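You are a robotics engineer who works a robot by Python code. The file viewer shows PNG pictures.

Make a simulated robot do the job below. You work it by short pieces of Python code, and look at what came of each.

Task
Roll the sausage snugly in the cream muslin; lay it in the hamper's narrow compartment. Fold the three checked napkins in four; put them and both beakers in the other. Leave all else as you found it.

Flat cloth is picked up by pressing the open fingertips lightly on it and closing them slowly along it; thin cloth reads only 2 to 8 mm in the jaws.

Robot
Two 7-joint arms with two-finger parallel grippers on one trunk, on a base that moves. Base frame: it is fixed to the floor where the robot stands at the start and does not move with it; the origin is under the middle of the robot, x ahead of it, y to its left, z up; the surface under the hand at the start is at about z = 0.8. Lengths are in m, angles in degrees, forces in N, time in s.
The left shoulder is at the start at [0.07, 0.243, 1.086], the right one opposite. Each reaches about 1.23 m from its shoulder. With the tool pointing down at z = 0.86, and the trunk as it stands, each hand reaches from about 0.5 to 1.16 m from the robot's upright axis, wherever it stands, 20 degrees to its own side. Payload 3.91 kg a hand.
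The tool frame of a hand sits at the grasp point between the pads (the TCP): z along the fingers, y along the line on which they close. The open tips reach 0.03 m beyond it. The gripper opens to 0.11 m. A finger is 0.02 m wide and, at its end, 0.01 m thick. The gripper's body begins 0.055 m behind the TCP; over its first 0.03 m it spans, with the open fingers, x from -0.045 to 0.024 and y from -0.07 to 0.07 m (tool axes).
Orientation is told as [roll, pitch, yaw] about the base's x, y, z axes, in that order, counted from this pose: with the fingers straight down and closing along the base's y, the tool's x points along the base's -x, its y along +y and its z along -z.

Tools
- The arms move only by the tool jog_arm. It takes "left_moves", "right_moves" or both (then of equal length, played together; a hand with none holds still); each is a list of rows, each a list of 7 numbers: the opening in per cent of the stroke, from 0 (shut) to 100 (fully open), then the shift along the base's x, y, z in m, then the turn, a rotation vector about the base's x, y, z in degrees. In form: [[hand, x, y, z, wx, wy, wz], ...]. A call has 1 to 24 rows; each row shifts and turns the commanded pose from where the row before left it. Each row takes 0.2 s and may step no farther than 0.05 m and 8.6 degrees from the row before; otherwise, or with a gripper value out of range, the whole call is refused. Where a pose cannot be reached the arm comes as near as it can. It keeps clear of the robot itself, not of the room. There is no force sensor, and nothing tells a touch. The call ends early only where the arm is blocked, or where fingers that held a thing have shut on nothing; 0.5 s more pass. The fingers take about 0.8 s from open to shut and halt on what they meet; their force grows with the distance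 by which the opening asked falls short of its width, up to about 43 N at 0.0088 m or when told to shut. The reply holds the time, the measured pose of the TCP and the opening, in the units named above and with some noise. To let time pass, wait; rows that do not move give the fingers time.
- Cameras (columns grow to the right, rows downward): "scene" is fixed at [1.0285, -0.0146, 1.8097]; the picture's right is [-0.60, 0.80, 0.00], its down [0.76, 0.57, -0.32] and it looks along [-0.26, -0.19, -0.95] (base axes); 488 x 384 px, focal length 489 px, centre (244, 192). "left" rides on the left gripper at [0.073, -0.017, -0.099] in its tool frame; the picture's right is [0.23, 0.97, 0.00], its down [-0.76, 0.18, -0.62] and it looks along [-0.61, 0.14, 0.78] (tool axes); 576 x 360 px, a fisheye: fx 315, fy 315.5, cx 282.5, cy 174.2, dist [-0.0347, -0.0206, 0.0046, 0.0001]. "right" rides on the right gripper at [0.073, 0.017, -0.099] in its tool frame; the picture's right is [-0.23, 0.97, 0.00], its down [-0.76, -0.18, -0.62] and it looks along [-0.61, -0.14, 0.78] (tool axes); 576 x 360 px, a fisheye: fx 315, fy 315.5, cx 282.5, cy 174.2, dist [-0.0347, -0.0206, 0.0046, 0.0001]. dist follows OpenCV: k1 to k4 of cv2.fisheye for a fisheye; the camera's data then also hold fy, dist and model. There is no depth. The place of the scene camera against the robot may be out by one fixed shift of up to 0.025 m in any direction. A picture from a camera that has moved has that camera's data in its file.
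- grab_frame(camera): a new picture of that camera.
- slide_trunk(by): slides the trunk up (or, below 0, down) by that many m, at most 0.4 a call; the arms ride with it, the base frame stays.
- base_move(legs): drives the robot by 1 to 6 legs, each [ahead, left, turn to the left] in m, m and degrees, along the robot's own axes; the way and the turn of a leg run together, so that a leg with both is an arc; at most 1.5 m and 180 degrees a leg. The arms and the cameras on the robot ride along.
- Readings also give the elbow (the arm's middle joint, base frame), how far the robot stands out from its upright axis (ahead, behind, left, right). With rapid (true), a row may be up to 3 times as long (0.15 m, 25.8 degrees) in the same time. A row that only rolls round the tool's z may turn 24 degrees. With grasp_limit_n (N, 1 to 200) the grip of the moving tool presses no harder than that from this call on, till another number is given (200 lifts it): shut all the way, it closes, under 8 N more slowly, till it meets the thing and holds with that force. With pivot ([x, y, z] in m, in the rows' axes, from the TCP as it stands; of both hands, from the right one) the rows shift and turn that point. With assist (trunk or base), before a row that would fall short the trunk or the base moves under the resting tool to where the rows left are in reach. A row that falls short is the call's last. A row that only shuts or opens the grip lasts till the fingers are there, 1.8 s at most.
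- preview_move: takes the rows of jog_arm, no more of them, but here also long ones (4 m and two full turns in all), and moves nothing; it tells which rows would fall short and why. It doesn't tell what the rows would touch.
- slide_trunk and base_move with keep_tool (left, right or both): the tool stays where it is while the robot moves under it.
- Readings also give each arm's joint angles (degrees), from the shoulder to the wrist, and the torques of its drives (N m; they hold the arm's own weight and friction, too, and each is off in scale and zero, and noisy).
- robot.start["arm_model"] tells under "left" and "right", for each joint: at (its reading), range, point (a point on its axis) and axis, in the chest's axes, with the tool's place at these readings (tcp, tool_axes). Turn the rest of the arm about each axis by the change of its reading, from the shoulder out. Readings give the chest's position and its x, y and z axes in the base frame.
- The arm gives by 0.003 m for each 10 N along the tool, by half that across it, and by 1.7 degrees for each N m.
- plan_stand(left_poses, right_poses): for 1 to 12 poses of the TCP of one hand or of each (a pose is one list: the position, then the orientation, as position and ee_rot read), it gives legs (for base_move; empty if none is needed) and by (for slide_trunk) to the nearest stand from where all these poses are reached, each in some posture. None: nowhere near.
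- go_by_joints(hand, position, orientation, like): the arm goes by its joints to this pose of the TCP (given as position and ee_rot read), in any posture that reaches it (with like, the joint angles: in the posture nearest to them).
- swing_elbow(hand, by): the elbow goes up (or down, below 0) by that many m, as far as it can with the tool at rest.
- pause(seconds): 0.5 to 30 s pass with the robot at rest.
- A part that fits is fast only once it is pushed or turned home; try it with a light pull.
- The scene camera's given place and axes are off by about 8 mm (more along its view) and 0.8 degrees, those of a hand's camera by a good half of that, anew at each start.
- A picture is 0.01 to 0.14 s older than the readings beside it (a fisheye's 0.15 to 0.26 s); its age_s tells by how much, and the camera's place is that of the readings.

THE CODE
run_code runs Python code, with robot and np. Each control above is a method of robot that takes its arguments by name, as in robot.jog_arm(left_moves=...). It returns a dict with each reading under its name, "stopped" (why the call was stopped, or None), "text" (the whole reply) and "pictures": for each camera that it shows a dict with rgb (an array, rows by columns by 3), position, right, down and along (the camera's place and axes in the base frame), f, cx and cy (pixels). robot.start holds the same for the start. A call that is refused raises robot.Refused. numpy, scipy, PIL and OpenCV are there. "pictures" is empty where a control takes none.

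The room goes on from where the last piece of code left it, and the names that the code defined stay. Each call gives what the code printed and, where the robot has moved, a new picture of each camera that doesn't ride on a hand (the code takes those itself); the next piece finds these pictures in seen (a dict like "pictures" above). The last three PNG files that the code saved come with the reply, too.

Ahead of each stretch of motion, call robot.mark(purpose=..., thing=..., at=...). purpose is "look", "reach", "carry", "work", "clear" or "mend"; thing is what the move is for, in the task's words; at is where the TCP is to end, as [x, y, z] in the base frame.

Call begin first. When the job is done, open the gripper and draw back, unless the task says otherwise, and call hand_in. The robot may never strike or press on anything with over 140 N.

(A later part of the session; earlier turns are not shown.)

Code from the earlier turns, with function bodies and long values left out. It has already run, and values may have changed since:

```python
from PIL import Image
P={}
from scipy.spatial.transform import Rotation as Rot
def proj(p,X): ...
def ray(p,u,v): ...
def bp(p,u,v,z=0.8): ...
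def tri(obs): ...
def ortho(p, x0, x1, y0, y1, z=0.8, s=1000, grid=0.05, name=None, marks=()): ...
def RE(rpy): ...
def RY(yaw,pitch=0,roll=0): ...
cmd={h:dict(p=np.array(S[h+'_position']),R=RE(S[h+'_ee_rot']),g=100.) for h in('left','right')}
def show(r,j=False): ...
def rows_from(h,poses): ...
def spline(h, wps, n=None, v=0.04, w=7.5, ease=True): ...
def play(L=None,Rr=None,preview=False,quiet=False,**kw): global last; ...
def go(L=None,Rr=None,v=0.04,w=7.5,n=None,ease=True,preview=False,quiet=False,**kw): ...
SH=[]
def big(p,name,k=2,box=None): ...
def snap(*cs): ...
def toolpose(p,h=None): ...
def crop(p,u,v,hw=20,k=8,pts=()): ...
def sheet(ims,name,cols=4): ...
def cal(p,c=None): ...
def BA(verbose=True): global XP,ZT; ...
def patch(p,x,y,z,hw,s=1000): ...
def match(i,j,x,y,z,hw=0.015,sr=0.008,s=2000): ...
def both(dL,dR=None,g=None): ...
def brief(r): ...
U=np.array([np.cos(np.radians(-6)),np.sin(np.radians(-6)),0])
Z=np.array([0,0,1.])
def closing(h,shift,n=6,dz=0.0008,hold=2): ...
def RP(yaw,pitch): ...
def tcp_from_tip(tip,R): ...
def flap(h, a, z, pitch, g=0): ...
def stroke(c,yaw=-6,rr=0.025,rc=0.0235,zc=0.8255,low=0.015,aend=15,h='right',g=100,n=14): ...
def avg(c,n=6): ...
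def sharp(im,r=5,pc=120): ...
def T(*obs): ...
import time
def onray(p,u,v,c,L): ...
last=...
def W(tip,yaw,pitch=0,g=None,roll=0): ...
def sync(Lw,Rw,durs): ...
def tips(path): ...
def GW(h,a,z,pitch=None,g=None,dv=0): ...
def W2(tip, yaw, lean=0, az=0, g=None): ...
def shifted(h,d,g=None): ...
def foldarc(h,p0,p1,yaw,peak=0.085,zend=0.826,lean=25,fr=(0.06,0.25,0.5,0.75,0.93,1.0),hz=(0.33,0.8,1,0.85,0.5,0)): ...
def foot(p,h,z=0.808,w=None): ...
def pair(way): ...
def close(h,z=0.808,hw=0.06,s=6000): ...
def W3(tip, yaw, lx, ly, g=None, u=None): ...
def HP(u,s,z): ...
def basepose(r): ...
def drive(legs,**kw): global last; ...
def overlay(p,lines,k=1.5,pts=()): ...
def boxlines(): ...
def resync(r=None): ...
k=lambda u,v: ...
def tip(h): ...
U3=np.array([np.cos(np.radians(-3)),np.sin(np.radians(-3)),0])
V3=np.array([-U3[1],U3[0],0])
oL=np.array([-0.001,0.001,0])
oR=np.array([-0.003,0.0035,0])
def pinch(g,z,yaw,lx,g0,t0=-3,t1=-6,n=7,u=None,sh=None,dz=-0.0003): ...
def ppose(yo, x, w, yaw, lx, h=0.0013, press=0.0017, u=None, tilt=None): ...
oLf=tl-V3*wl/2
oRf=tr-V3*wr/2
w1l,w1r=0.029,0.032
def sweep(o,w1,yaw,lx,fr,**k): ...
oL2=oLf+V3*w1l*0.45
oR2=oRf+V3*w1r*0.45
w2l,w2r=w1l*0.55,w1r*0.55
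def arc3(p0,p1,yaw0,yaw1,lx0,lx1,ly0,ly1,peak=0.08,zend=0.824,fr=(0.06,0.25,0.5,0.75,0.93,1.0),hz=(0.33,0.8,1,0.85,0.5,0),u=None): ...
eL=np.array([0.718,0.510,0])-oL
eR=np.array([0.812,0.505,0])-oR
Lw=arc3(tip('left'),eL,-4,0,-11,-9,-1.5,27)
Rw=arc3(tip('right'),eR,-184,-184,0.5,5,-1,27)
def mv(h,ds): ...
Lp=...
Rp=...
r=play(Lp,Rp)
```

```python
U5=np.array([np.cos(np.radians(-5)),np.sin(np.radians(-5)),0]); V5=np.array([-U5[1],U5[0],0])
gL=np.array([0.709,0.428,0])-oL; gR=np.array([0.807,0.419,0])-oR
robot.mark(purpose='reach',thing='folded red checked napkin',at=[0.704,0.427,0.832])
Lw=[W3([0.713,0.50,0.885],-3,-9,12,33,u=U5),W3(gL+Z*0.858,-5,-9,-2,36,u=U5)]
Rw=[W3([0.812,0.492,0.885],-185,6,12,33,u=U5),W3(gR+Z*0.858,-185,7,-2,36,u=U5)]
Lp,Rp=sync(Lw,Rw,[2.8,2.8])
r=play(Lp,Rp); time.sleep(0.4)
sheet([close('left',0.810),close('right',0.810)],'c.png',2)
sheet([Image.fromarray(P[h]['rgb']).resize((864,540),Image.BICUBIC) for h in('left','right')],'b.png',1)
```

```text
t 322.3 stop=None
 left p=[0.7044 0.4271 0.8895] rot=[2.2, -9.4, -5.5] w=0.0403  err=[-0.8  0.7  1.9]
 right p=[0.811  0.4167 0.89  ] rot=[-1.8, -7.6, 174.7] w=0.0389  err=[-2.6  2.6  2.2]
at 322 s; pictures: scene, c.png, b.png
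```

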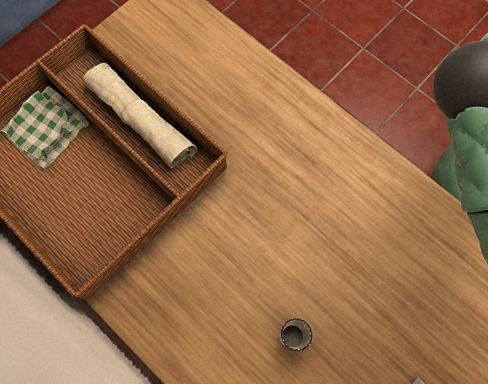

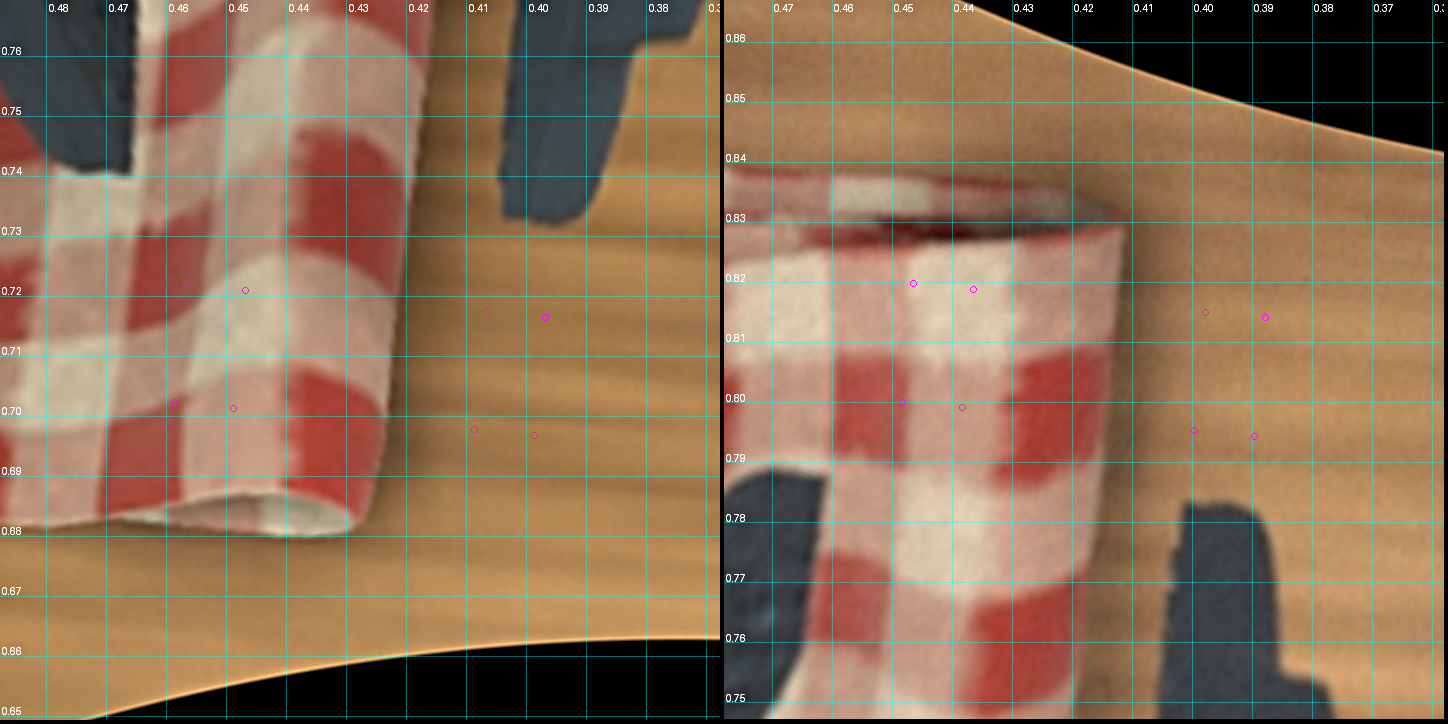

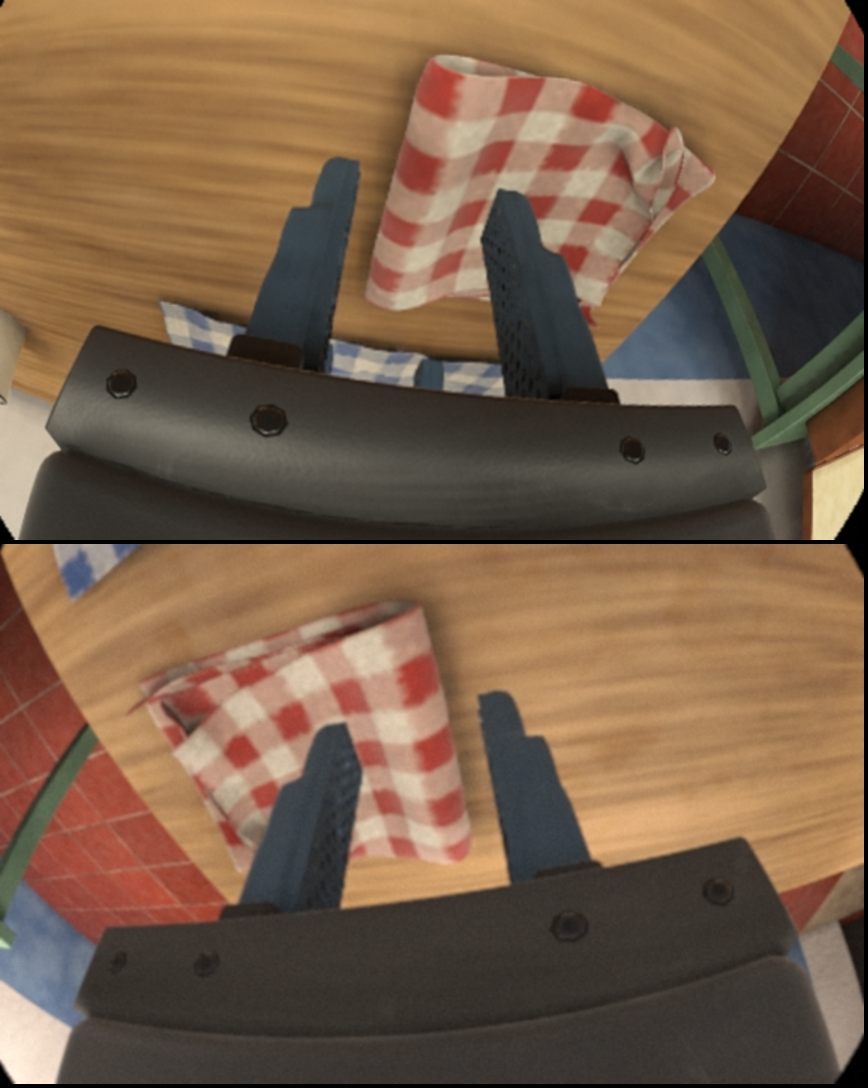

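```python
gL=gL+np.array([-0.003,0.007,0]); gR=gR+np.array([0.001,0.007,0])
Lp,Rp=sync([W3(gL+Z*0.825,-5,-9,-2.5,36,u=U5),W3(gL+Z*0.7995,-5,-9,-2.5,36,u=U5)],[W3(gR+Z*0.825,-185,7,-2.5,36,u=U5),W3(gR+Z*0.7992,-185,7,-2.5,36,u=U5)],[1.6,2.4])
r=play(Lp,Rp); brief(r); time.sleep(0.4)
sheet([close('left',0.806),close('right',0.806)],'c.png',2)
```

```text
t 323.7 stop=None
 left p=[0.7009 0.4341 0.8323] rot=[2.7, -9.4, -5.6] w=0.0403  err=[-1.3  1.   3.2]
 right p=[0.8119 0.4241 0.8327] rot=[-2.8, -7.3, 174.8] w=0.0389  err=[-2.6  3.2  3.8]
l z=0.8323 e=[-1.3  1.   3.2] tq=[46.6, -3.23, 30.13, -2.73] w=0.0403 | r z=0.8327 e=[-2.6  3.2  3.8] tq=[46.58, -0.75, 15.83, -4.99] w=0.0389
at 324 s; pictures: scene, c.png
```

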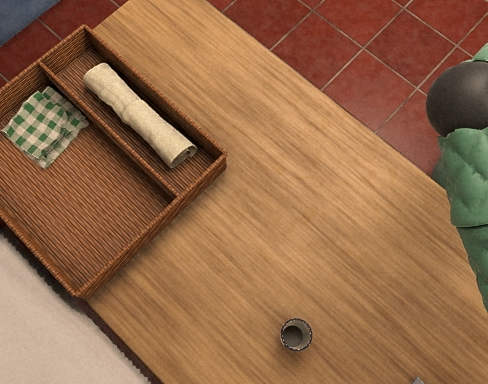

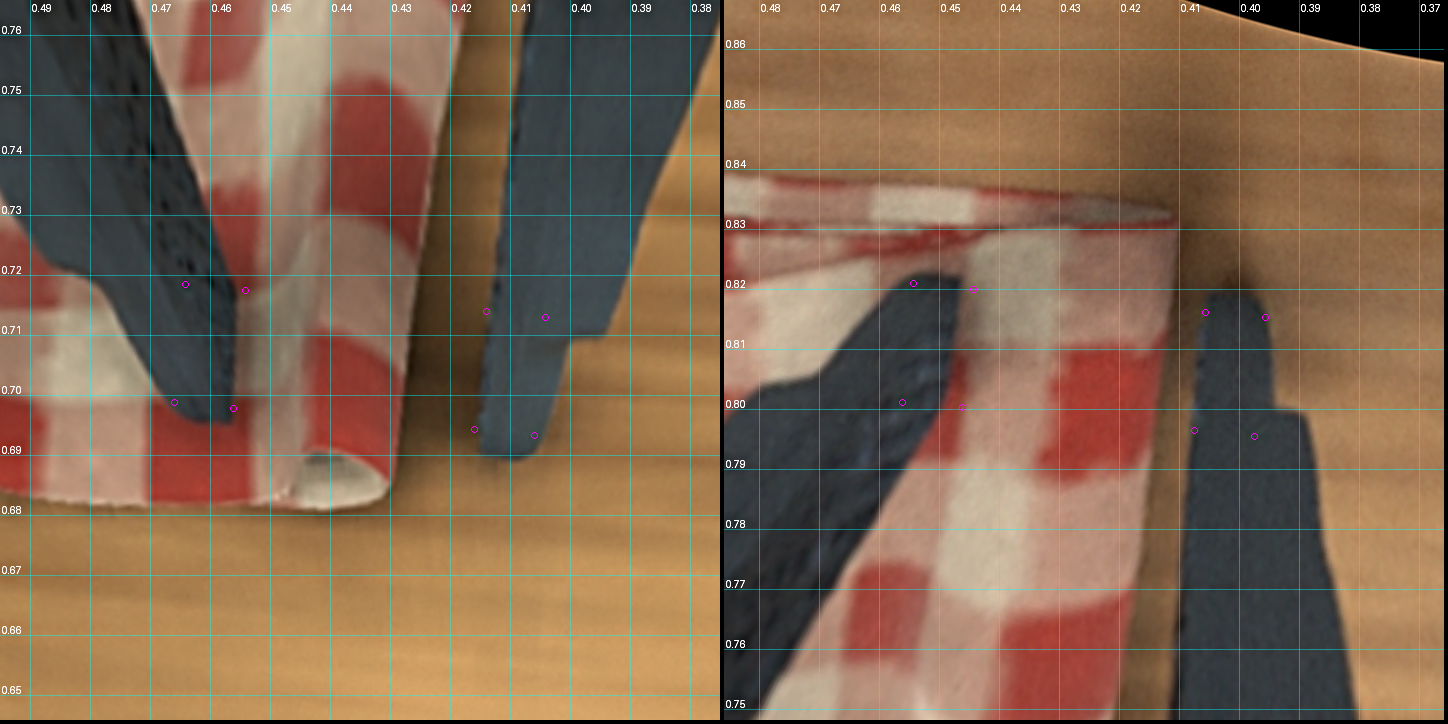

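```python
Lp=closing('left',V5*0.023,n=6,dz=0.0003); Rp=closing('right',V5*0.022,n=6,dz=0.0003)
r=play(Lp,Rp); brief(r)
c1=[close('left',0.806),close('right',0.806)]
if min(r['left_grip_width'],r['right_grip_width'])>0.0012:
    robot.mark(purpose='carry',thing='folded red checked napkin',at=list(HP(0.052,0.25,0.852)))
    tl,tr=tip('left'),tip('right'); d=np.array([0.004,0.002,0.06])
    Lp,Rp=sync([W3(tl+d,-5,-9.5,-1,0,u=U5)],[W3(tr+d,-185,8.5,-1,0,u=U5)],[3])
    r=play(Lp,Rp); brief(r); time.sleep(0.4)
ps=snap('left','right')
sheet(c1,'c.png',2)
sheet([Image.fromarray(P[h]['rgb']).resize((864,540),Image.BICUBIC) for h in('left','right')],'b.png',1)
```

```text
t 325.4 stop=None
 left p=[0.7033 0.4569 0.8326] rot=[2.6, -9.3, -5.7] w=0.0112  err=[-0.9  0.9  3.2]
 right p=[0.8138 0.4466 0.8332] rot=[-2.4, -7.5, 174.8] w=0.0020  err=[-2.6  3.8  4. ]
l z=0.8326 e=[-0.9  0.9  3.2] tq=[44.07, -2.26, 28.79, -2.03] w=0.0112 | r z=0.8332 e=[-2.6  3.8  4. ] tq=[47.32, 0.2, 15.79, -5.22] w=0.0020
t 326.6 stop=None
 left p=[0.7073 0.4596 0.891 ] rot=[1.4, -9.5, -5.5] w=0.0111  err=[-0.7  0.8  1.6]
 right p=[0.8183 0.449  0.8915] rot=[-1.2, -8.9, 174.6] w=0.0020  err=[-3.   3.5  2.3]
l z=0.8910 e=[-0.7  0.8  1.6] tq=[47.85, -4.31, 33.2, -3.58] w=0.0111 | r z=0.8915 e=[-3.   3.5  2.3] tq=[51.18, 1.61, 16.76, -5.64] w=0.0020
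at 327 s; pictures: scene, c.png, b.png
```

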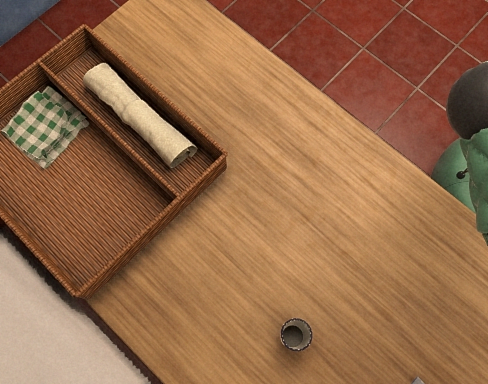

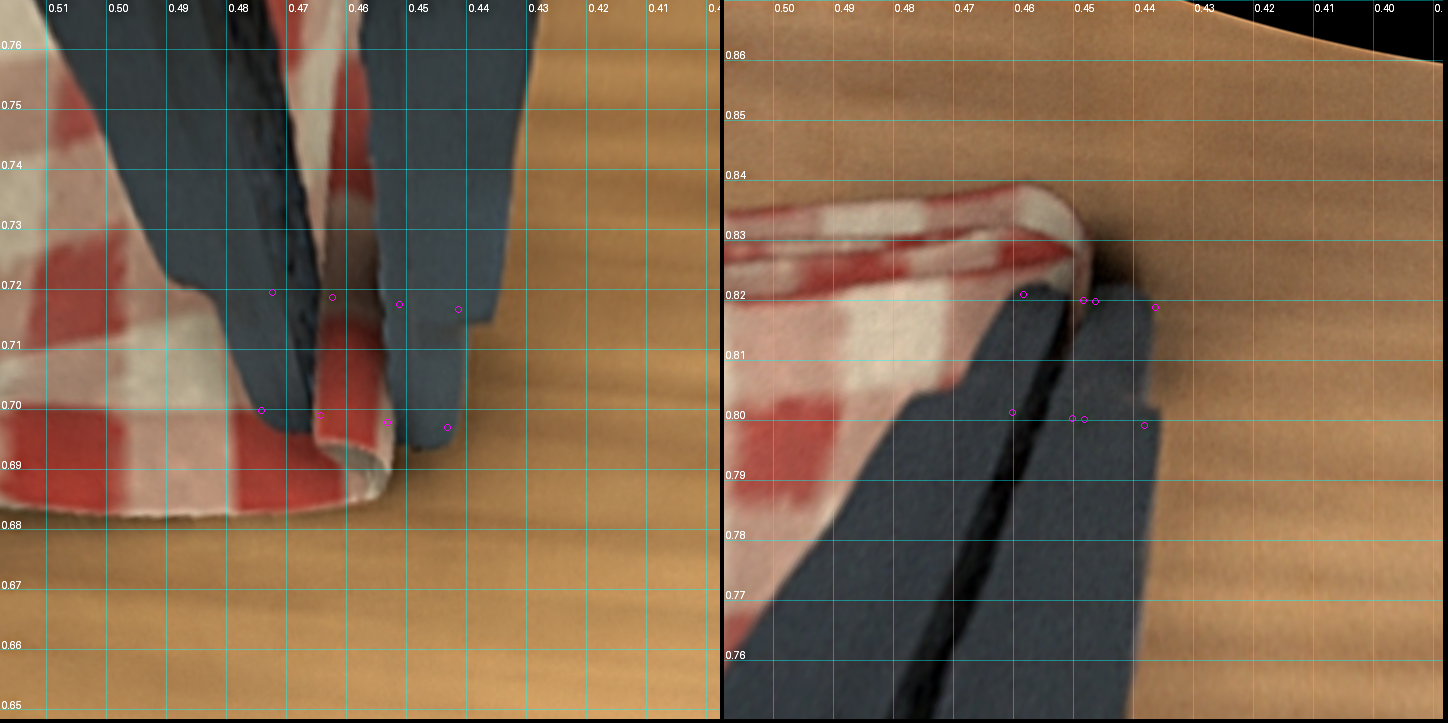

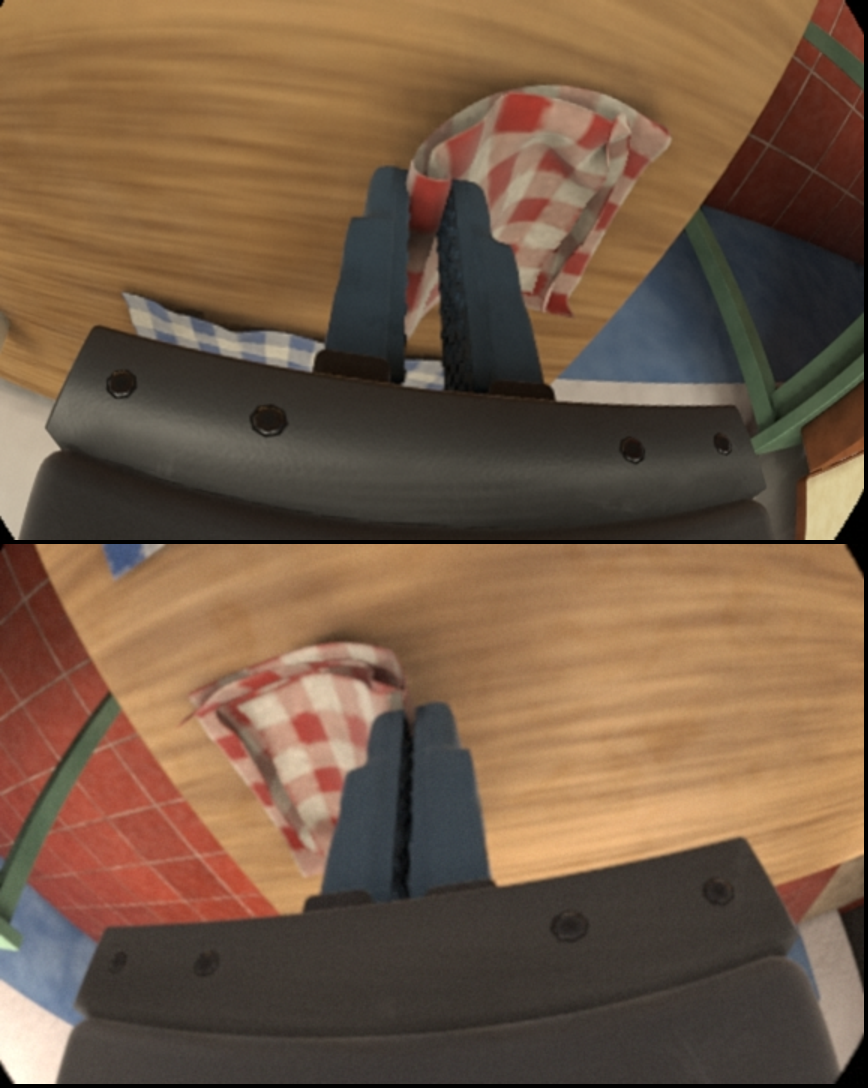

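```python
k15=lambda u,v:((u+.5)/1.5-.5,(v+.5)/1.5-.5)
BP=T((218,*k15(540,97.5)),(219,*k15(311,654-544)),(217,651/2.2,735/2.2))
BY=T((218,*k15(652,226)),(219,*k15(104,625-544)))
sep=np.linalg.norm(tip('right')-tip('left')); print(sep)
B_H=np.array([0.0,-0.36,0]); b0,_=basepose(last); dB=B_H-b0; print(b0,dB)
tl,tr=tip('left'),tip('right'); d0=(tr-tl)/sep
e=HP(0.042,0.10,1.075)-dB
m1=tl+np.array([0.015,-0.008,0.09]); m2=np.array([0.77,0.40,1.04])
Lw=[W3(m1,-5,-9.5,0,0,u=U5),W3(m2,-5.5,-10,0,0,u=U5),W3(e,-6,-10,0,0,u=U)]
Rw=[W3(m1+d0*sep,-185,8.5,0,0,u=U5),W3(m2+U5*sep,-185.5,8,0,0,u=U5),W3(e+U*sep,-186,8,0,0,u=U)]
Lp,Rp=sync(Lw,Rw,[3,3.2,3.6]); print(e)
f=HP(0.042,0.262,0.822)-dB
L2,R2=sync(Lw+[W3(f,-6,-10,0,0,u=U)],Rw+[W3(f+U*sep,-186,8,0,0,u=U)],[3,3.5,4,8])
r=play(L2,R2,preview=True)
```

```text
[0.9475 0.0344 0.8744] 2.2
[1.053  0.1763 0.874 ] 0.9
0.10466195146071289
[-0.0268  0.3981  0.    ] [ 0.0268 -0.7581  0.    ]
[0.8805 0.3383 1.075 ]
every row is in reach
at 327 s; pictures: scene
```

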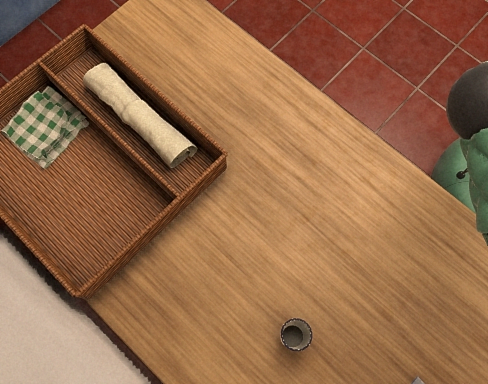

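```python
r=play(Lp,Rp); time.sleep(0.3)
ps=snap('left','right'); im1=[Image.fromarray(P[h]['rgb']).resize((864,540),Image.BICUBIC) for h in('left','right')]
ID_BLUE=[p['id'] for p in ps]
OFF={h:np.array(last[h+'_position'])-cmd[h]['p'] for h in cmd}
if not r['stopped'] and min(r['left_grip_width'],r['right_grip_width'])>0.0012:
    r=drive([[float(dB[0]),float(dB[1]),0]]); resync(); time.sleep(0.5)
    ps=snap('scene','left','right')
    big(ps[0],'a.png',4,(0,20,240,300))
    sheet(im1+[overlay(P['left'],boxlines(),1.5),overlay(P['right'],boxlines(),1.5)],'b.png',2)
```

```text
t 329.8 stop=None
 left p=[0.8746 0.3394 1.105 ] rot=[0.2, -10.0, -6.3] w=0.0111  err=[-0.7  0.6  0.5]
 right p=[0.9866 0.3299 1.1066] rot=[0.3, -8.5, 173.3] w=0.0019  err=[-2.2  3.   1.9]
[-0.0093, -0.3632, -1.2] None
t 335.6 stop=None
 left p=[ 0.8899 -0.4318  1.1052] rot=[0.2, -10.0, -6.8] w=0.0111  err=[-2.1  1.7  0.7]
 right p=[ 1.0011 -0.4431  1.1069] rot=[0.0, -8.2, 173.0] w=0.0019  err=[-4.2  3.7  2.2]
at 337 s; pictures: scene, a.png, b.png
```

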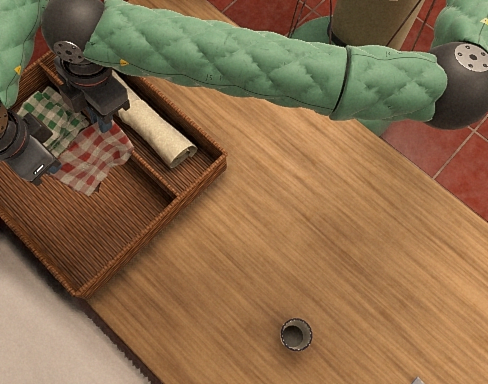

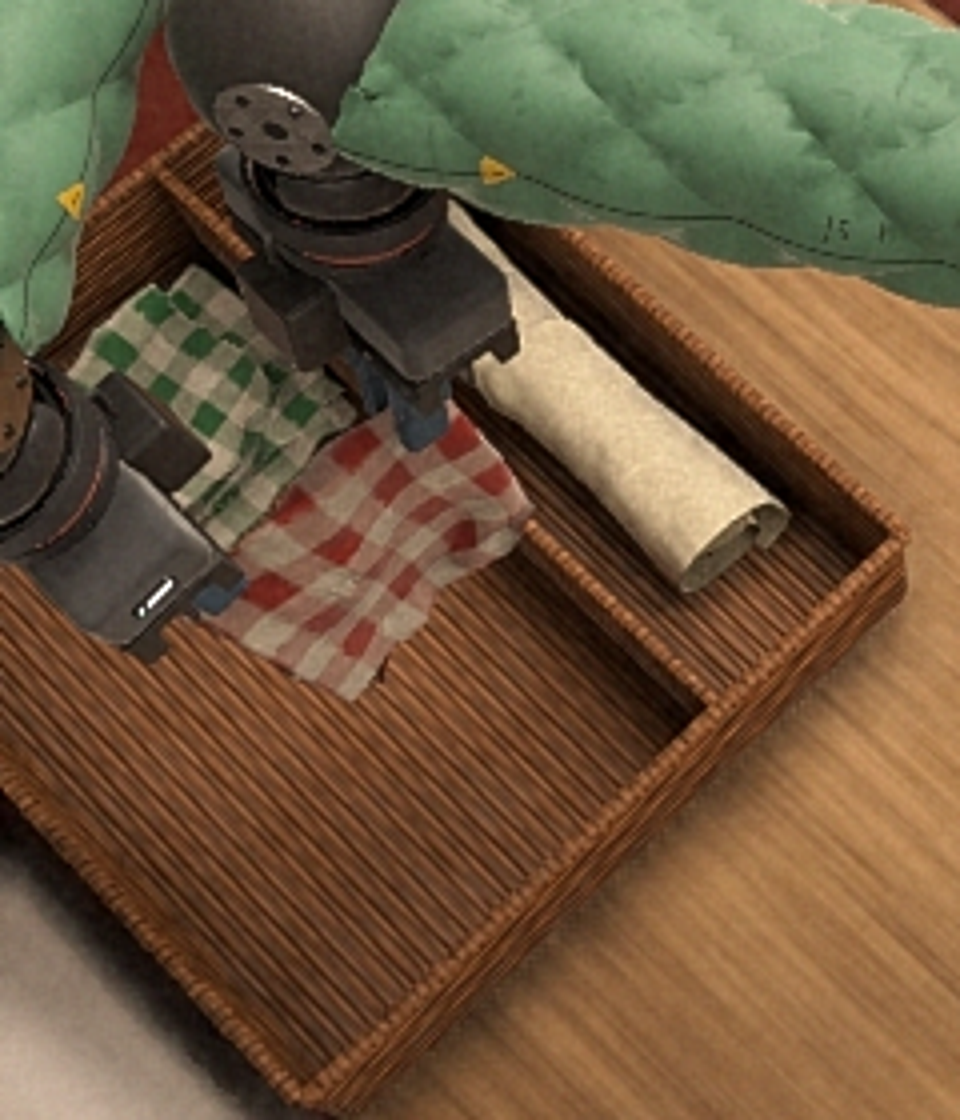

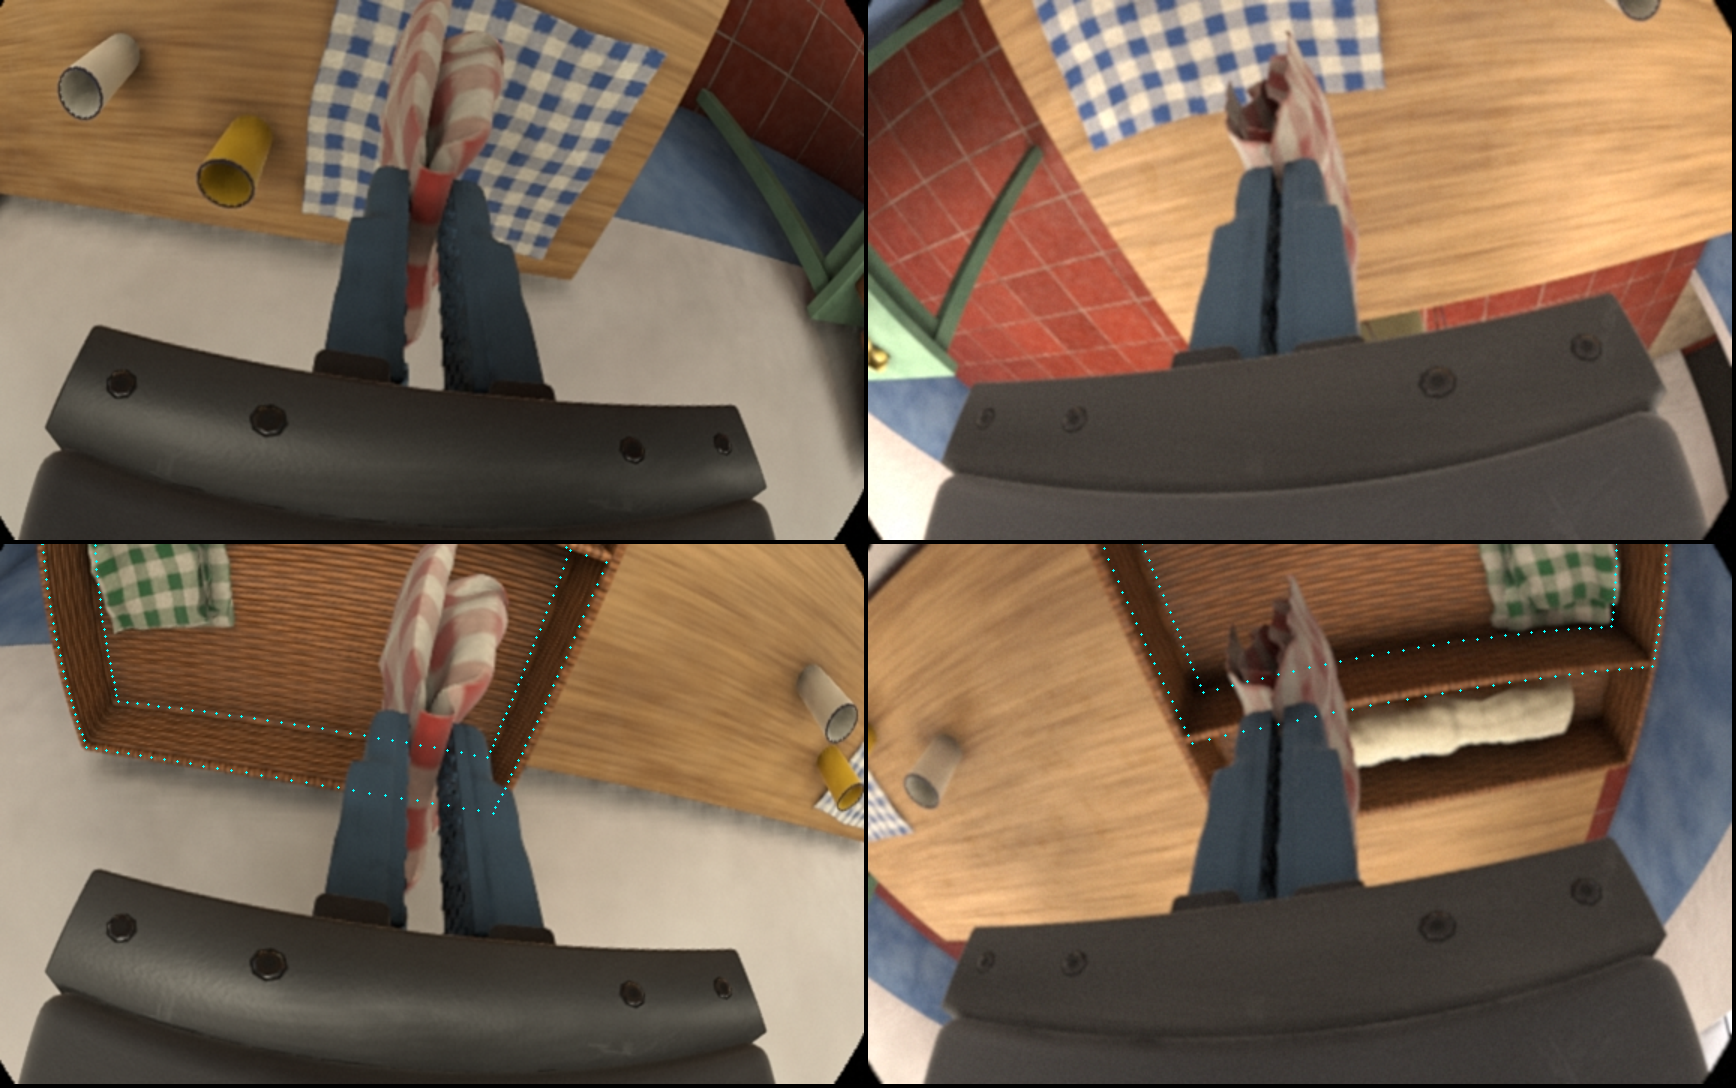

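```python
pts=[(0.095,0.98),(0.128,0.928),(0.198,0.866),(0.262,0.824)]
Lw=[W3(HP(0.046,s,z),-6,-10,0,0,u=U) for s,z in pts]
Rw=[W3(HP(0.046+sep,s,z),-186,8,0,0,u=U) for s,z in pts]
Lp,Rp=sync(Lw,Rw,[3,2.2,3.5,3.5])
r=play(Lp,Rp); brief(r); time.sleep(0.4)
ps=snap('scene','left','right')
big(ps[0],'a.png',4,(0,20,240,300))
sheet([Image.fromarray(P[h]['rgb']).resize((864,540)) for h in('left','right')],'b.png',1)
```

```text
t 342.1 stop=None
 left p=[ 0.8872 -0.58    0.855 ] rot=[0.3, -9.9, -6.3] w=0.0111  err=[-2.   0.8  1.5]
 right p=[ 0.9992 -0.5901  0.8551] rot=[-0.1, -8.3, 173.5] w=0.0019  err=[-3.4  2.6  1.4]
l z=0.8550 e=[-2.   0.8  1.5] tq=[59.83, -2.57, 31.99, -2.95] w=0.0111 | r z=0.8551 e=[-3.4  2.6  1.4] tq=[55.95, -1.5, 13.76, -6.5] w=0.0019
at 342 s; pictures: scene, a.png, b.png
```

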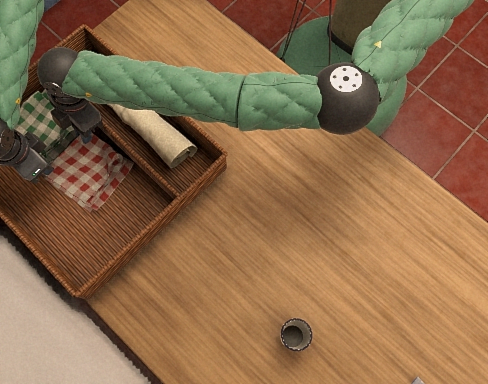

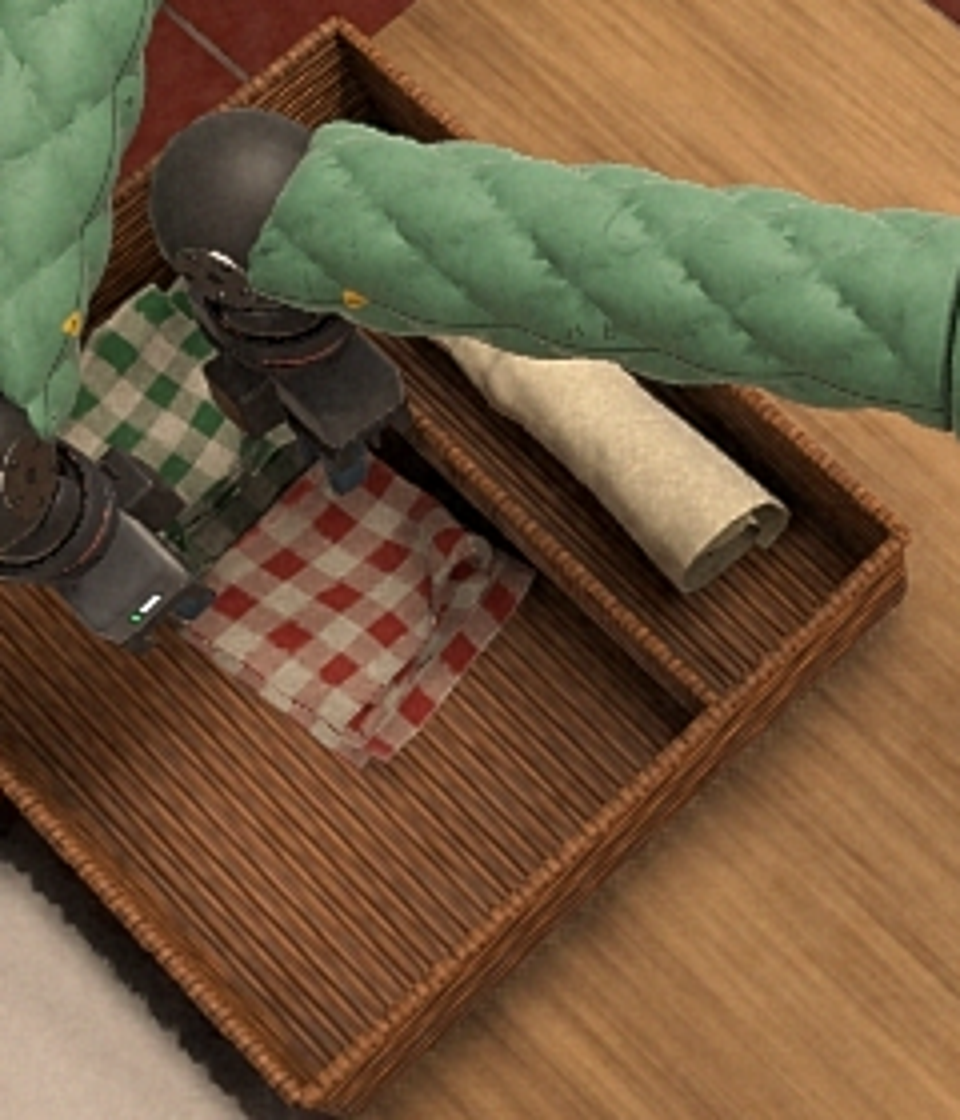

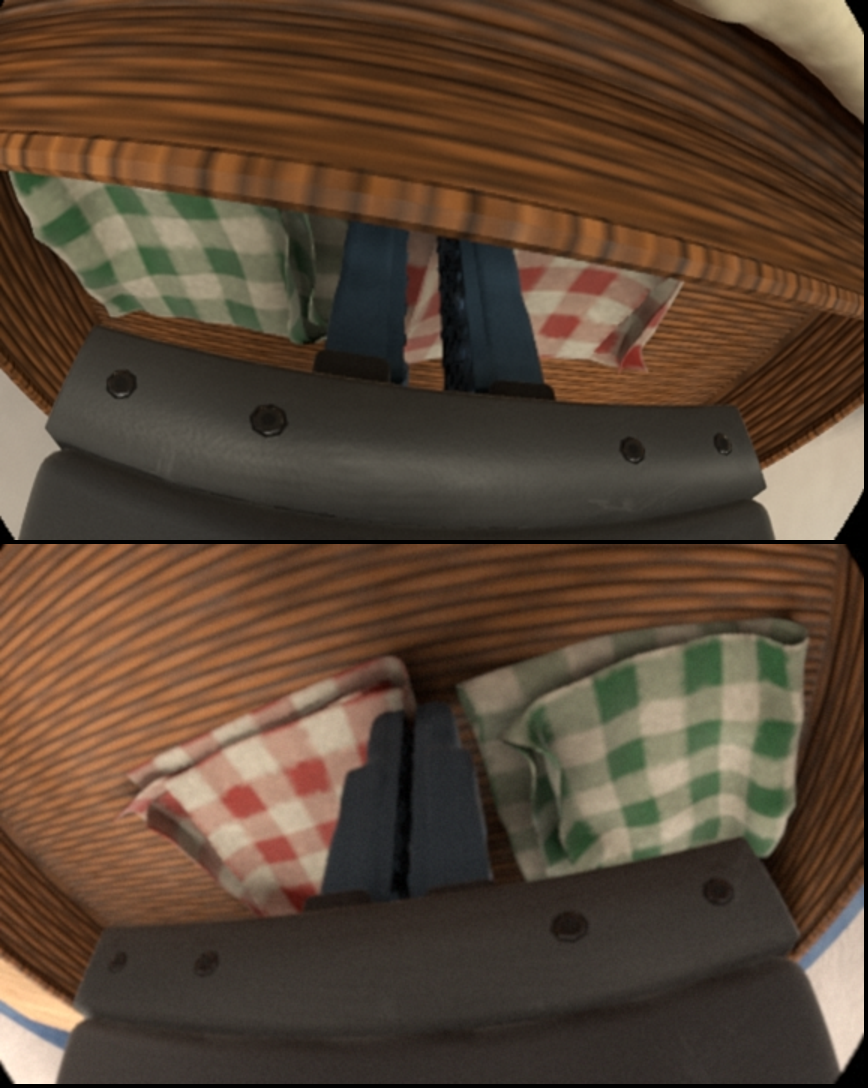

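```python
robot.mark(purpose='clear',thing='folded red checked napkin',at=list(HP(0.046,0.26,0.96)))
seq=[(0.266,0.824,0),(0.269,0.826,13),(0.272,0.829,23),(0.273,0.831,25),(0.278,0.838,25),(0.280,0.855,25),(0.272,0.89,26),(0.258,0.925,26)]
Lp=[W3(HP(0.046,s,z),-6,-10,0,g+(3 if g else 0),u=U) for s,z,g in seq]
Rp=[W3(HP(0.046+sep,s,z),-186,8,0,g,u=U) for s,z,g in seq]
r=play(Lp,Rp); time.sleep(0.6)
pa=avg('scene',4); pl=avg('left',3); pr=avg('right',3)
sheet([sharp(ortho(cal(p),0.84,1.08,-0.66,-0.40,z=0.812,s=2400,grid=0.02)) for p in(pa,pl,pr)],'a.png',3)
sheet([Image.fromarray(P[h]['rgb']).resize((864,540)) for h in('left','right')],'b.png',1)
sheet([ortho(cal(SH[i]),0.8,1.26,0.12,0.62,z=0.801,s=1700) for i in ID_BLUE],'c.png',2)
```

```text
t 344.8 stop=None
 left p=[ 0.8877 -0.5745  0.9567] rot=[0.1, -10.1, -5.9] w=0.0311  err=[-1.9  2.4  2.2]
 right p=[ 1.0001 -0.5861  0.9566] rot=[-0.1, -8.3, 173.5] w=0.0279  err=[-2.9  2.7  1.9]
at 345 s; pictures: scene, a.png, b.png, c.png
```

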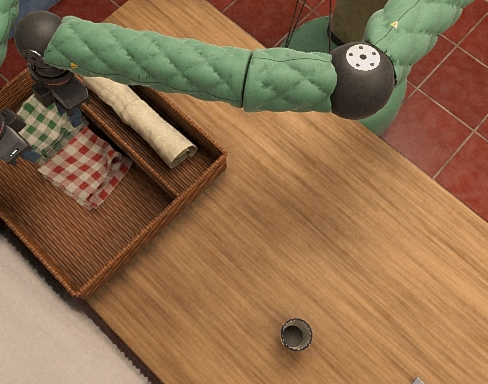

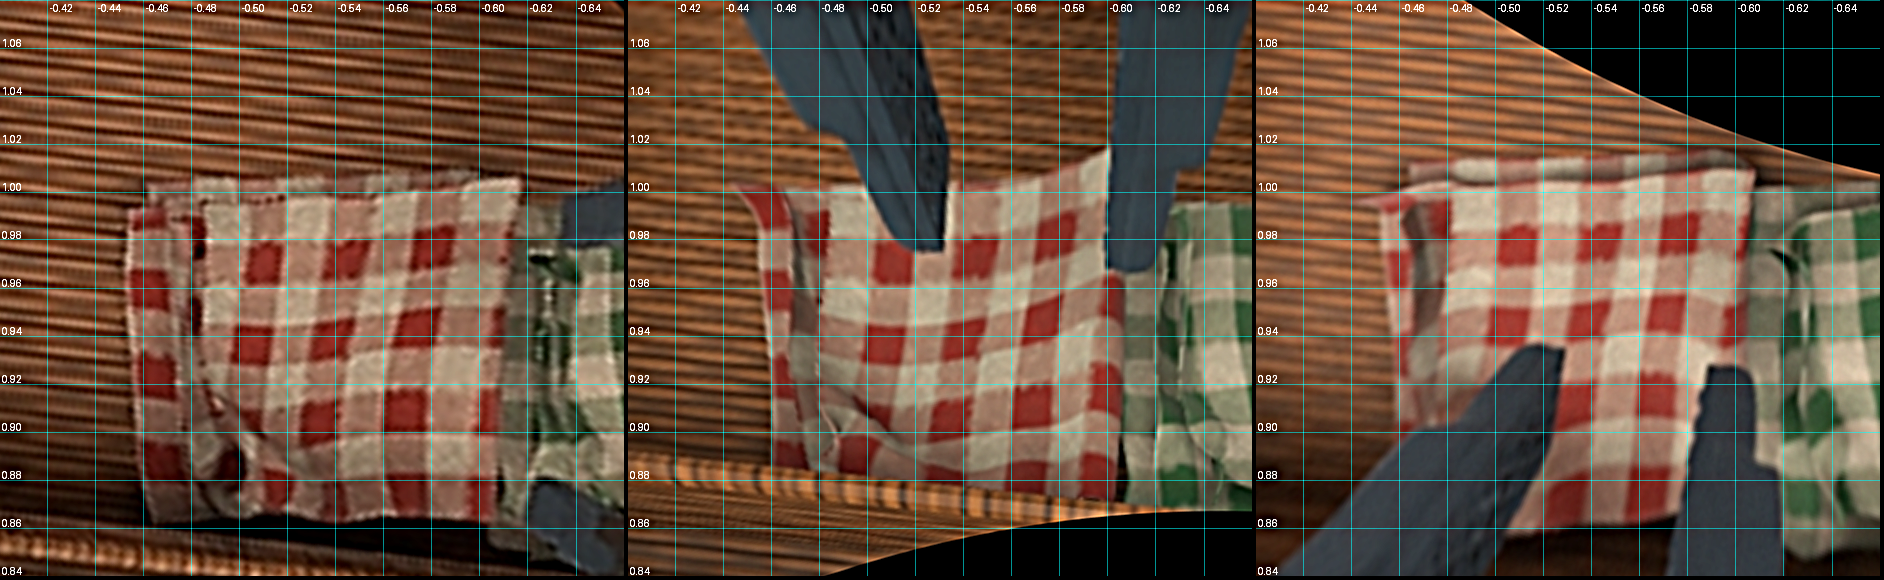

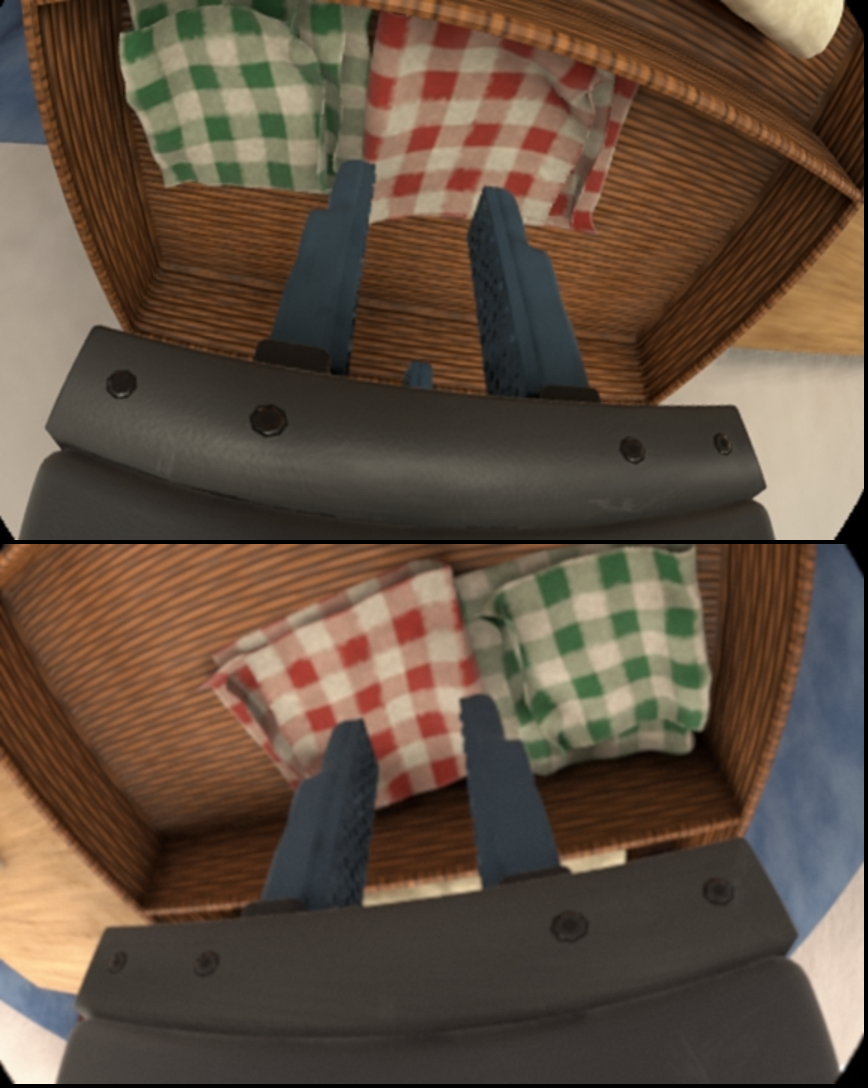

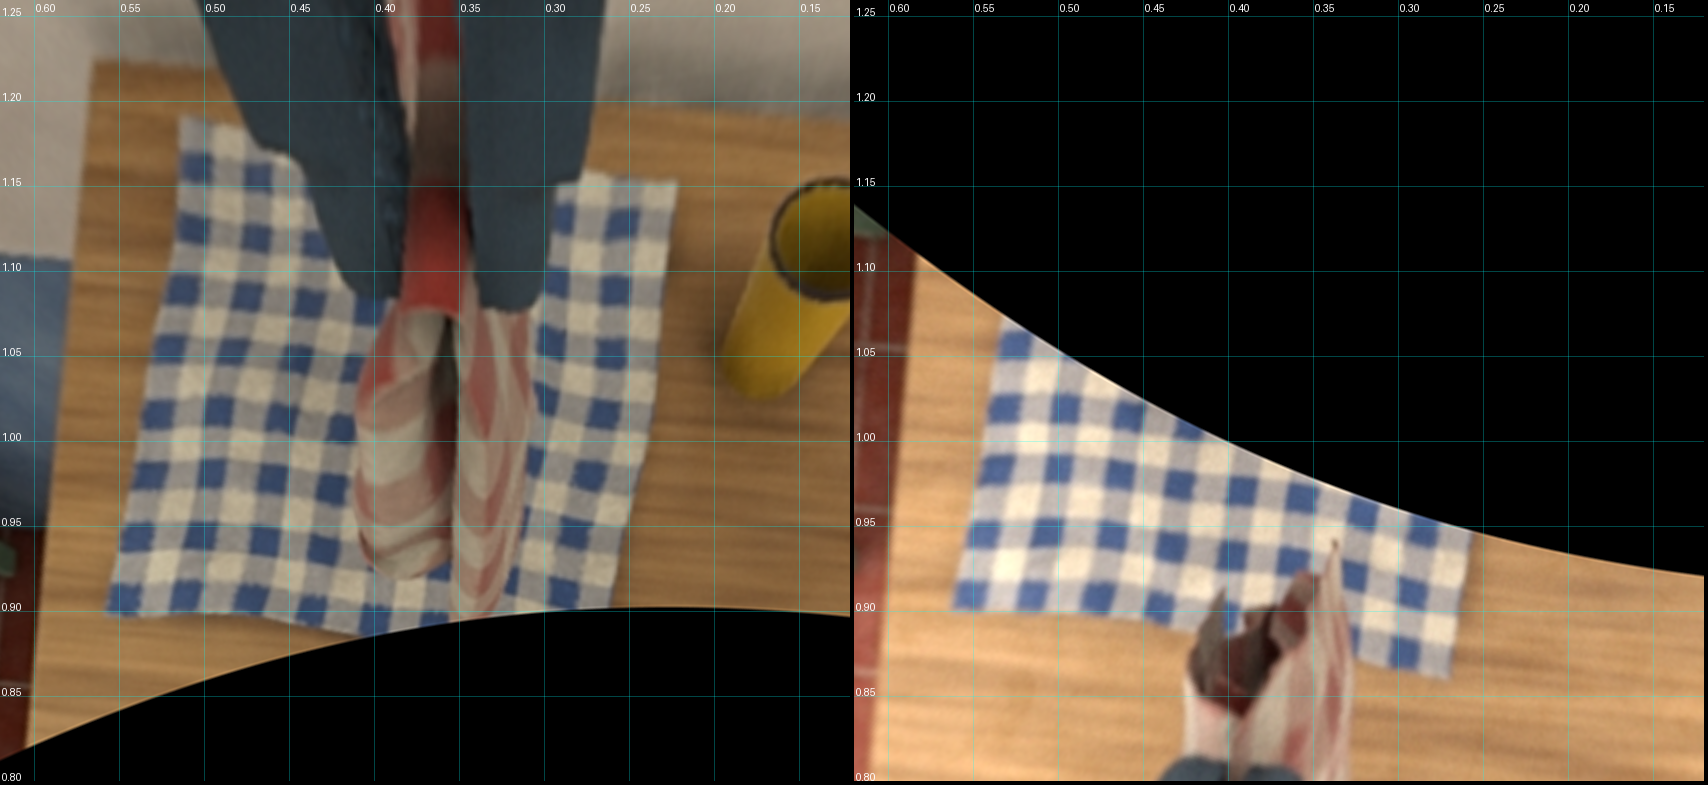

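```python
U8=np.array([np.cos(np.radians(-8)),np.sin(np.radians(-8)),0]); V8=np.array([-U8[1],U8[0],0])
BNL=np.array([0.899,0.560,0]); BNR=np.array([0.861,0.270,0])
tL=BNL+0.012*U8-0.011*V8+Z*0.925; tR=BNR+0.012*U8+0.011*V8+Z*0.925
B_LEFT=np.array([0.06,0.42,0]); b0,A0=basepose(last); hd=last['robot x, y, heading'][2]
pre=lambda X: b0+A0.apply(X-B_LEFT)
pL,pR=pre(tL),pre(tR); print(b0,hd,pL,pR)
tl,tr=tip('left'),tip('right')
Lw=[W3([0.865,-0.47,0.94],-28,-8,0,30,u=U),W3([0.848,-0.33,0.935],-68,-3,0,31,u=U),W3(pL,-98+hd,0,0,31,u=U)]
Rw=[W3([0.98,-0.585,0.94],-168,6,0,28,u=U),W3([0.89,-0.56,0.935],-128,3,0,31,u=U),W3(pR,-98+hd,0,0,31,u=U)]
Lp,Rp=sync(Lw,Rw,[3.2,5.4,4.2])
for h,pp in(('left',Lp),('right',Rp)):
    rr=np.array(rows_from(h,pp)); print(h,len(rr),np.linalg.norm(rr[:,1:4],axis=1).max(),np.linalg.norm(rr[:,4:],axis=1).max())
print(np.round(np.linalg.norm(tips(Lp)-tips(Rp),axis=1),3))
r=play(Lp,Rp,preview=True)
if r['text'].startswith('every'):
    robot.mark(purpose='reach',thing='blue checked napkin',at=[float(tR[0]),float(tR[1]),0.83])
    r=play(Lp,Rp); OFF={h:np.array(last[h+'_position'])-cmd[h]['p'] for h in cmd}
    if not r['stopped']:
        d=A0.inv().apply(B_LEFT-b0)
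        # a leg with a turn is an arc: aim the way back by half the turn
        d=Rot.from_euler('z',hd/2,degrees=True).apply(d)
        r=drive([[float(d[0]),float(d[1]),float(-hd)]]); resync(); time.sleep(0.5)
        ps=snap('left','right')
        sheet([Image.fromarray(P[h]['rgb']).resize((1152,720),Image.BICUBIC) for h in('left','right')],'b.png',1)
        sheet([close('left',0.801),close('right',0.801)],'c.png',2)
```

```text
[-0.0093 -0.363   0.    ] -1.1 [ 0.8423 -0.2519  0.925 ] [ 0.8023 -0.5194  0.925 ]
left 14 0.03708152789238286 7.491966845878374
right 14 0.024363819210539844 7.456487619978633
[0.113 0.132 0.151 0.169 0.184 0.197 0.209 0.222 0.234 0.245 0.254 0.262 0.268 0.27 ]
every row is in reach
t 348.8 stop=None
 left p=[ 0.841  -0.2511  0.9561] rot=[0.1, 0.0, -99.1] w=0.0342  err=[-1.3  0.8  1.1]
 right p=[ 0.7989 -0.5163  0.9572] rot=[-0.1, -0.1, -99.5] w=0.0338  err=[-3.4  3.1  2.2]
[0.0589, 0.426, 0.2] None
t 353.7 stop=None
 left p=[0.908  0.554  0.9563] rot=[0.1, 0.0, -98.0] w=0.0342  err=[ 0.2 -2.4  1.3]
 right p=[0.871 0.288 0.957] rot=[-0.1, -0.1, -98.4] w=0.0338  err=[-2.8 -0.1  2. ]
at 354 s; pictures: scene, b.png, c.png
```

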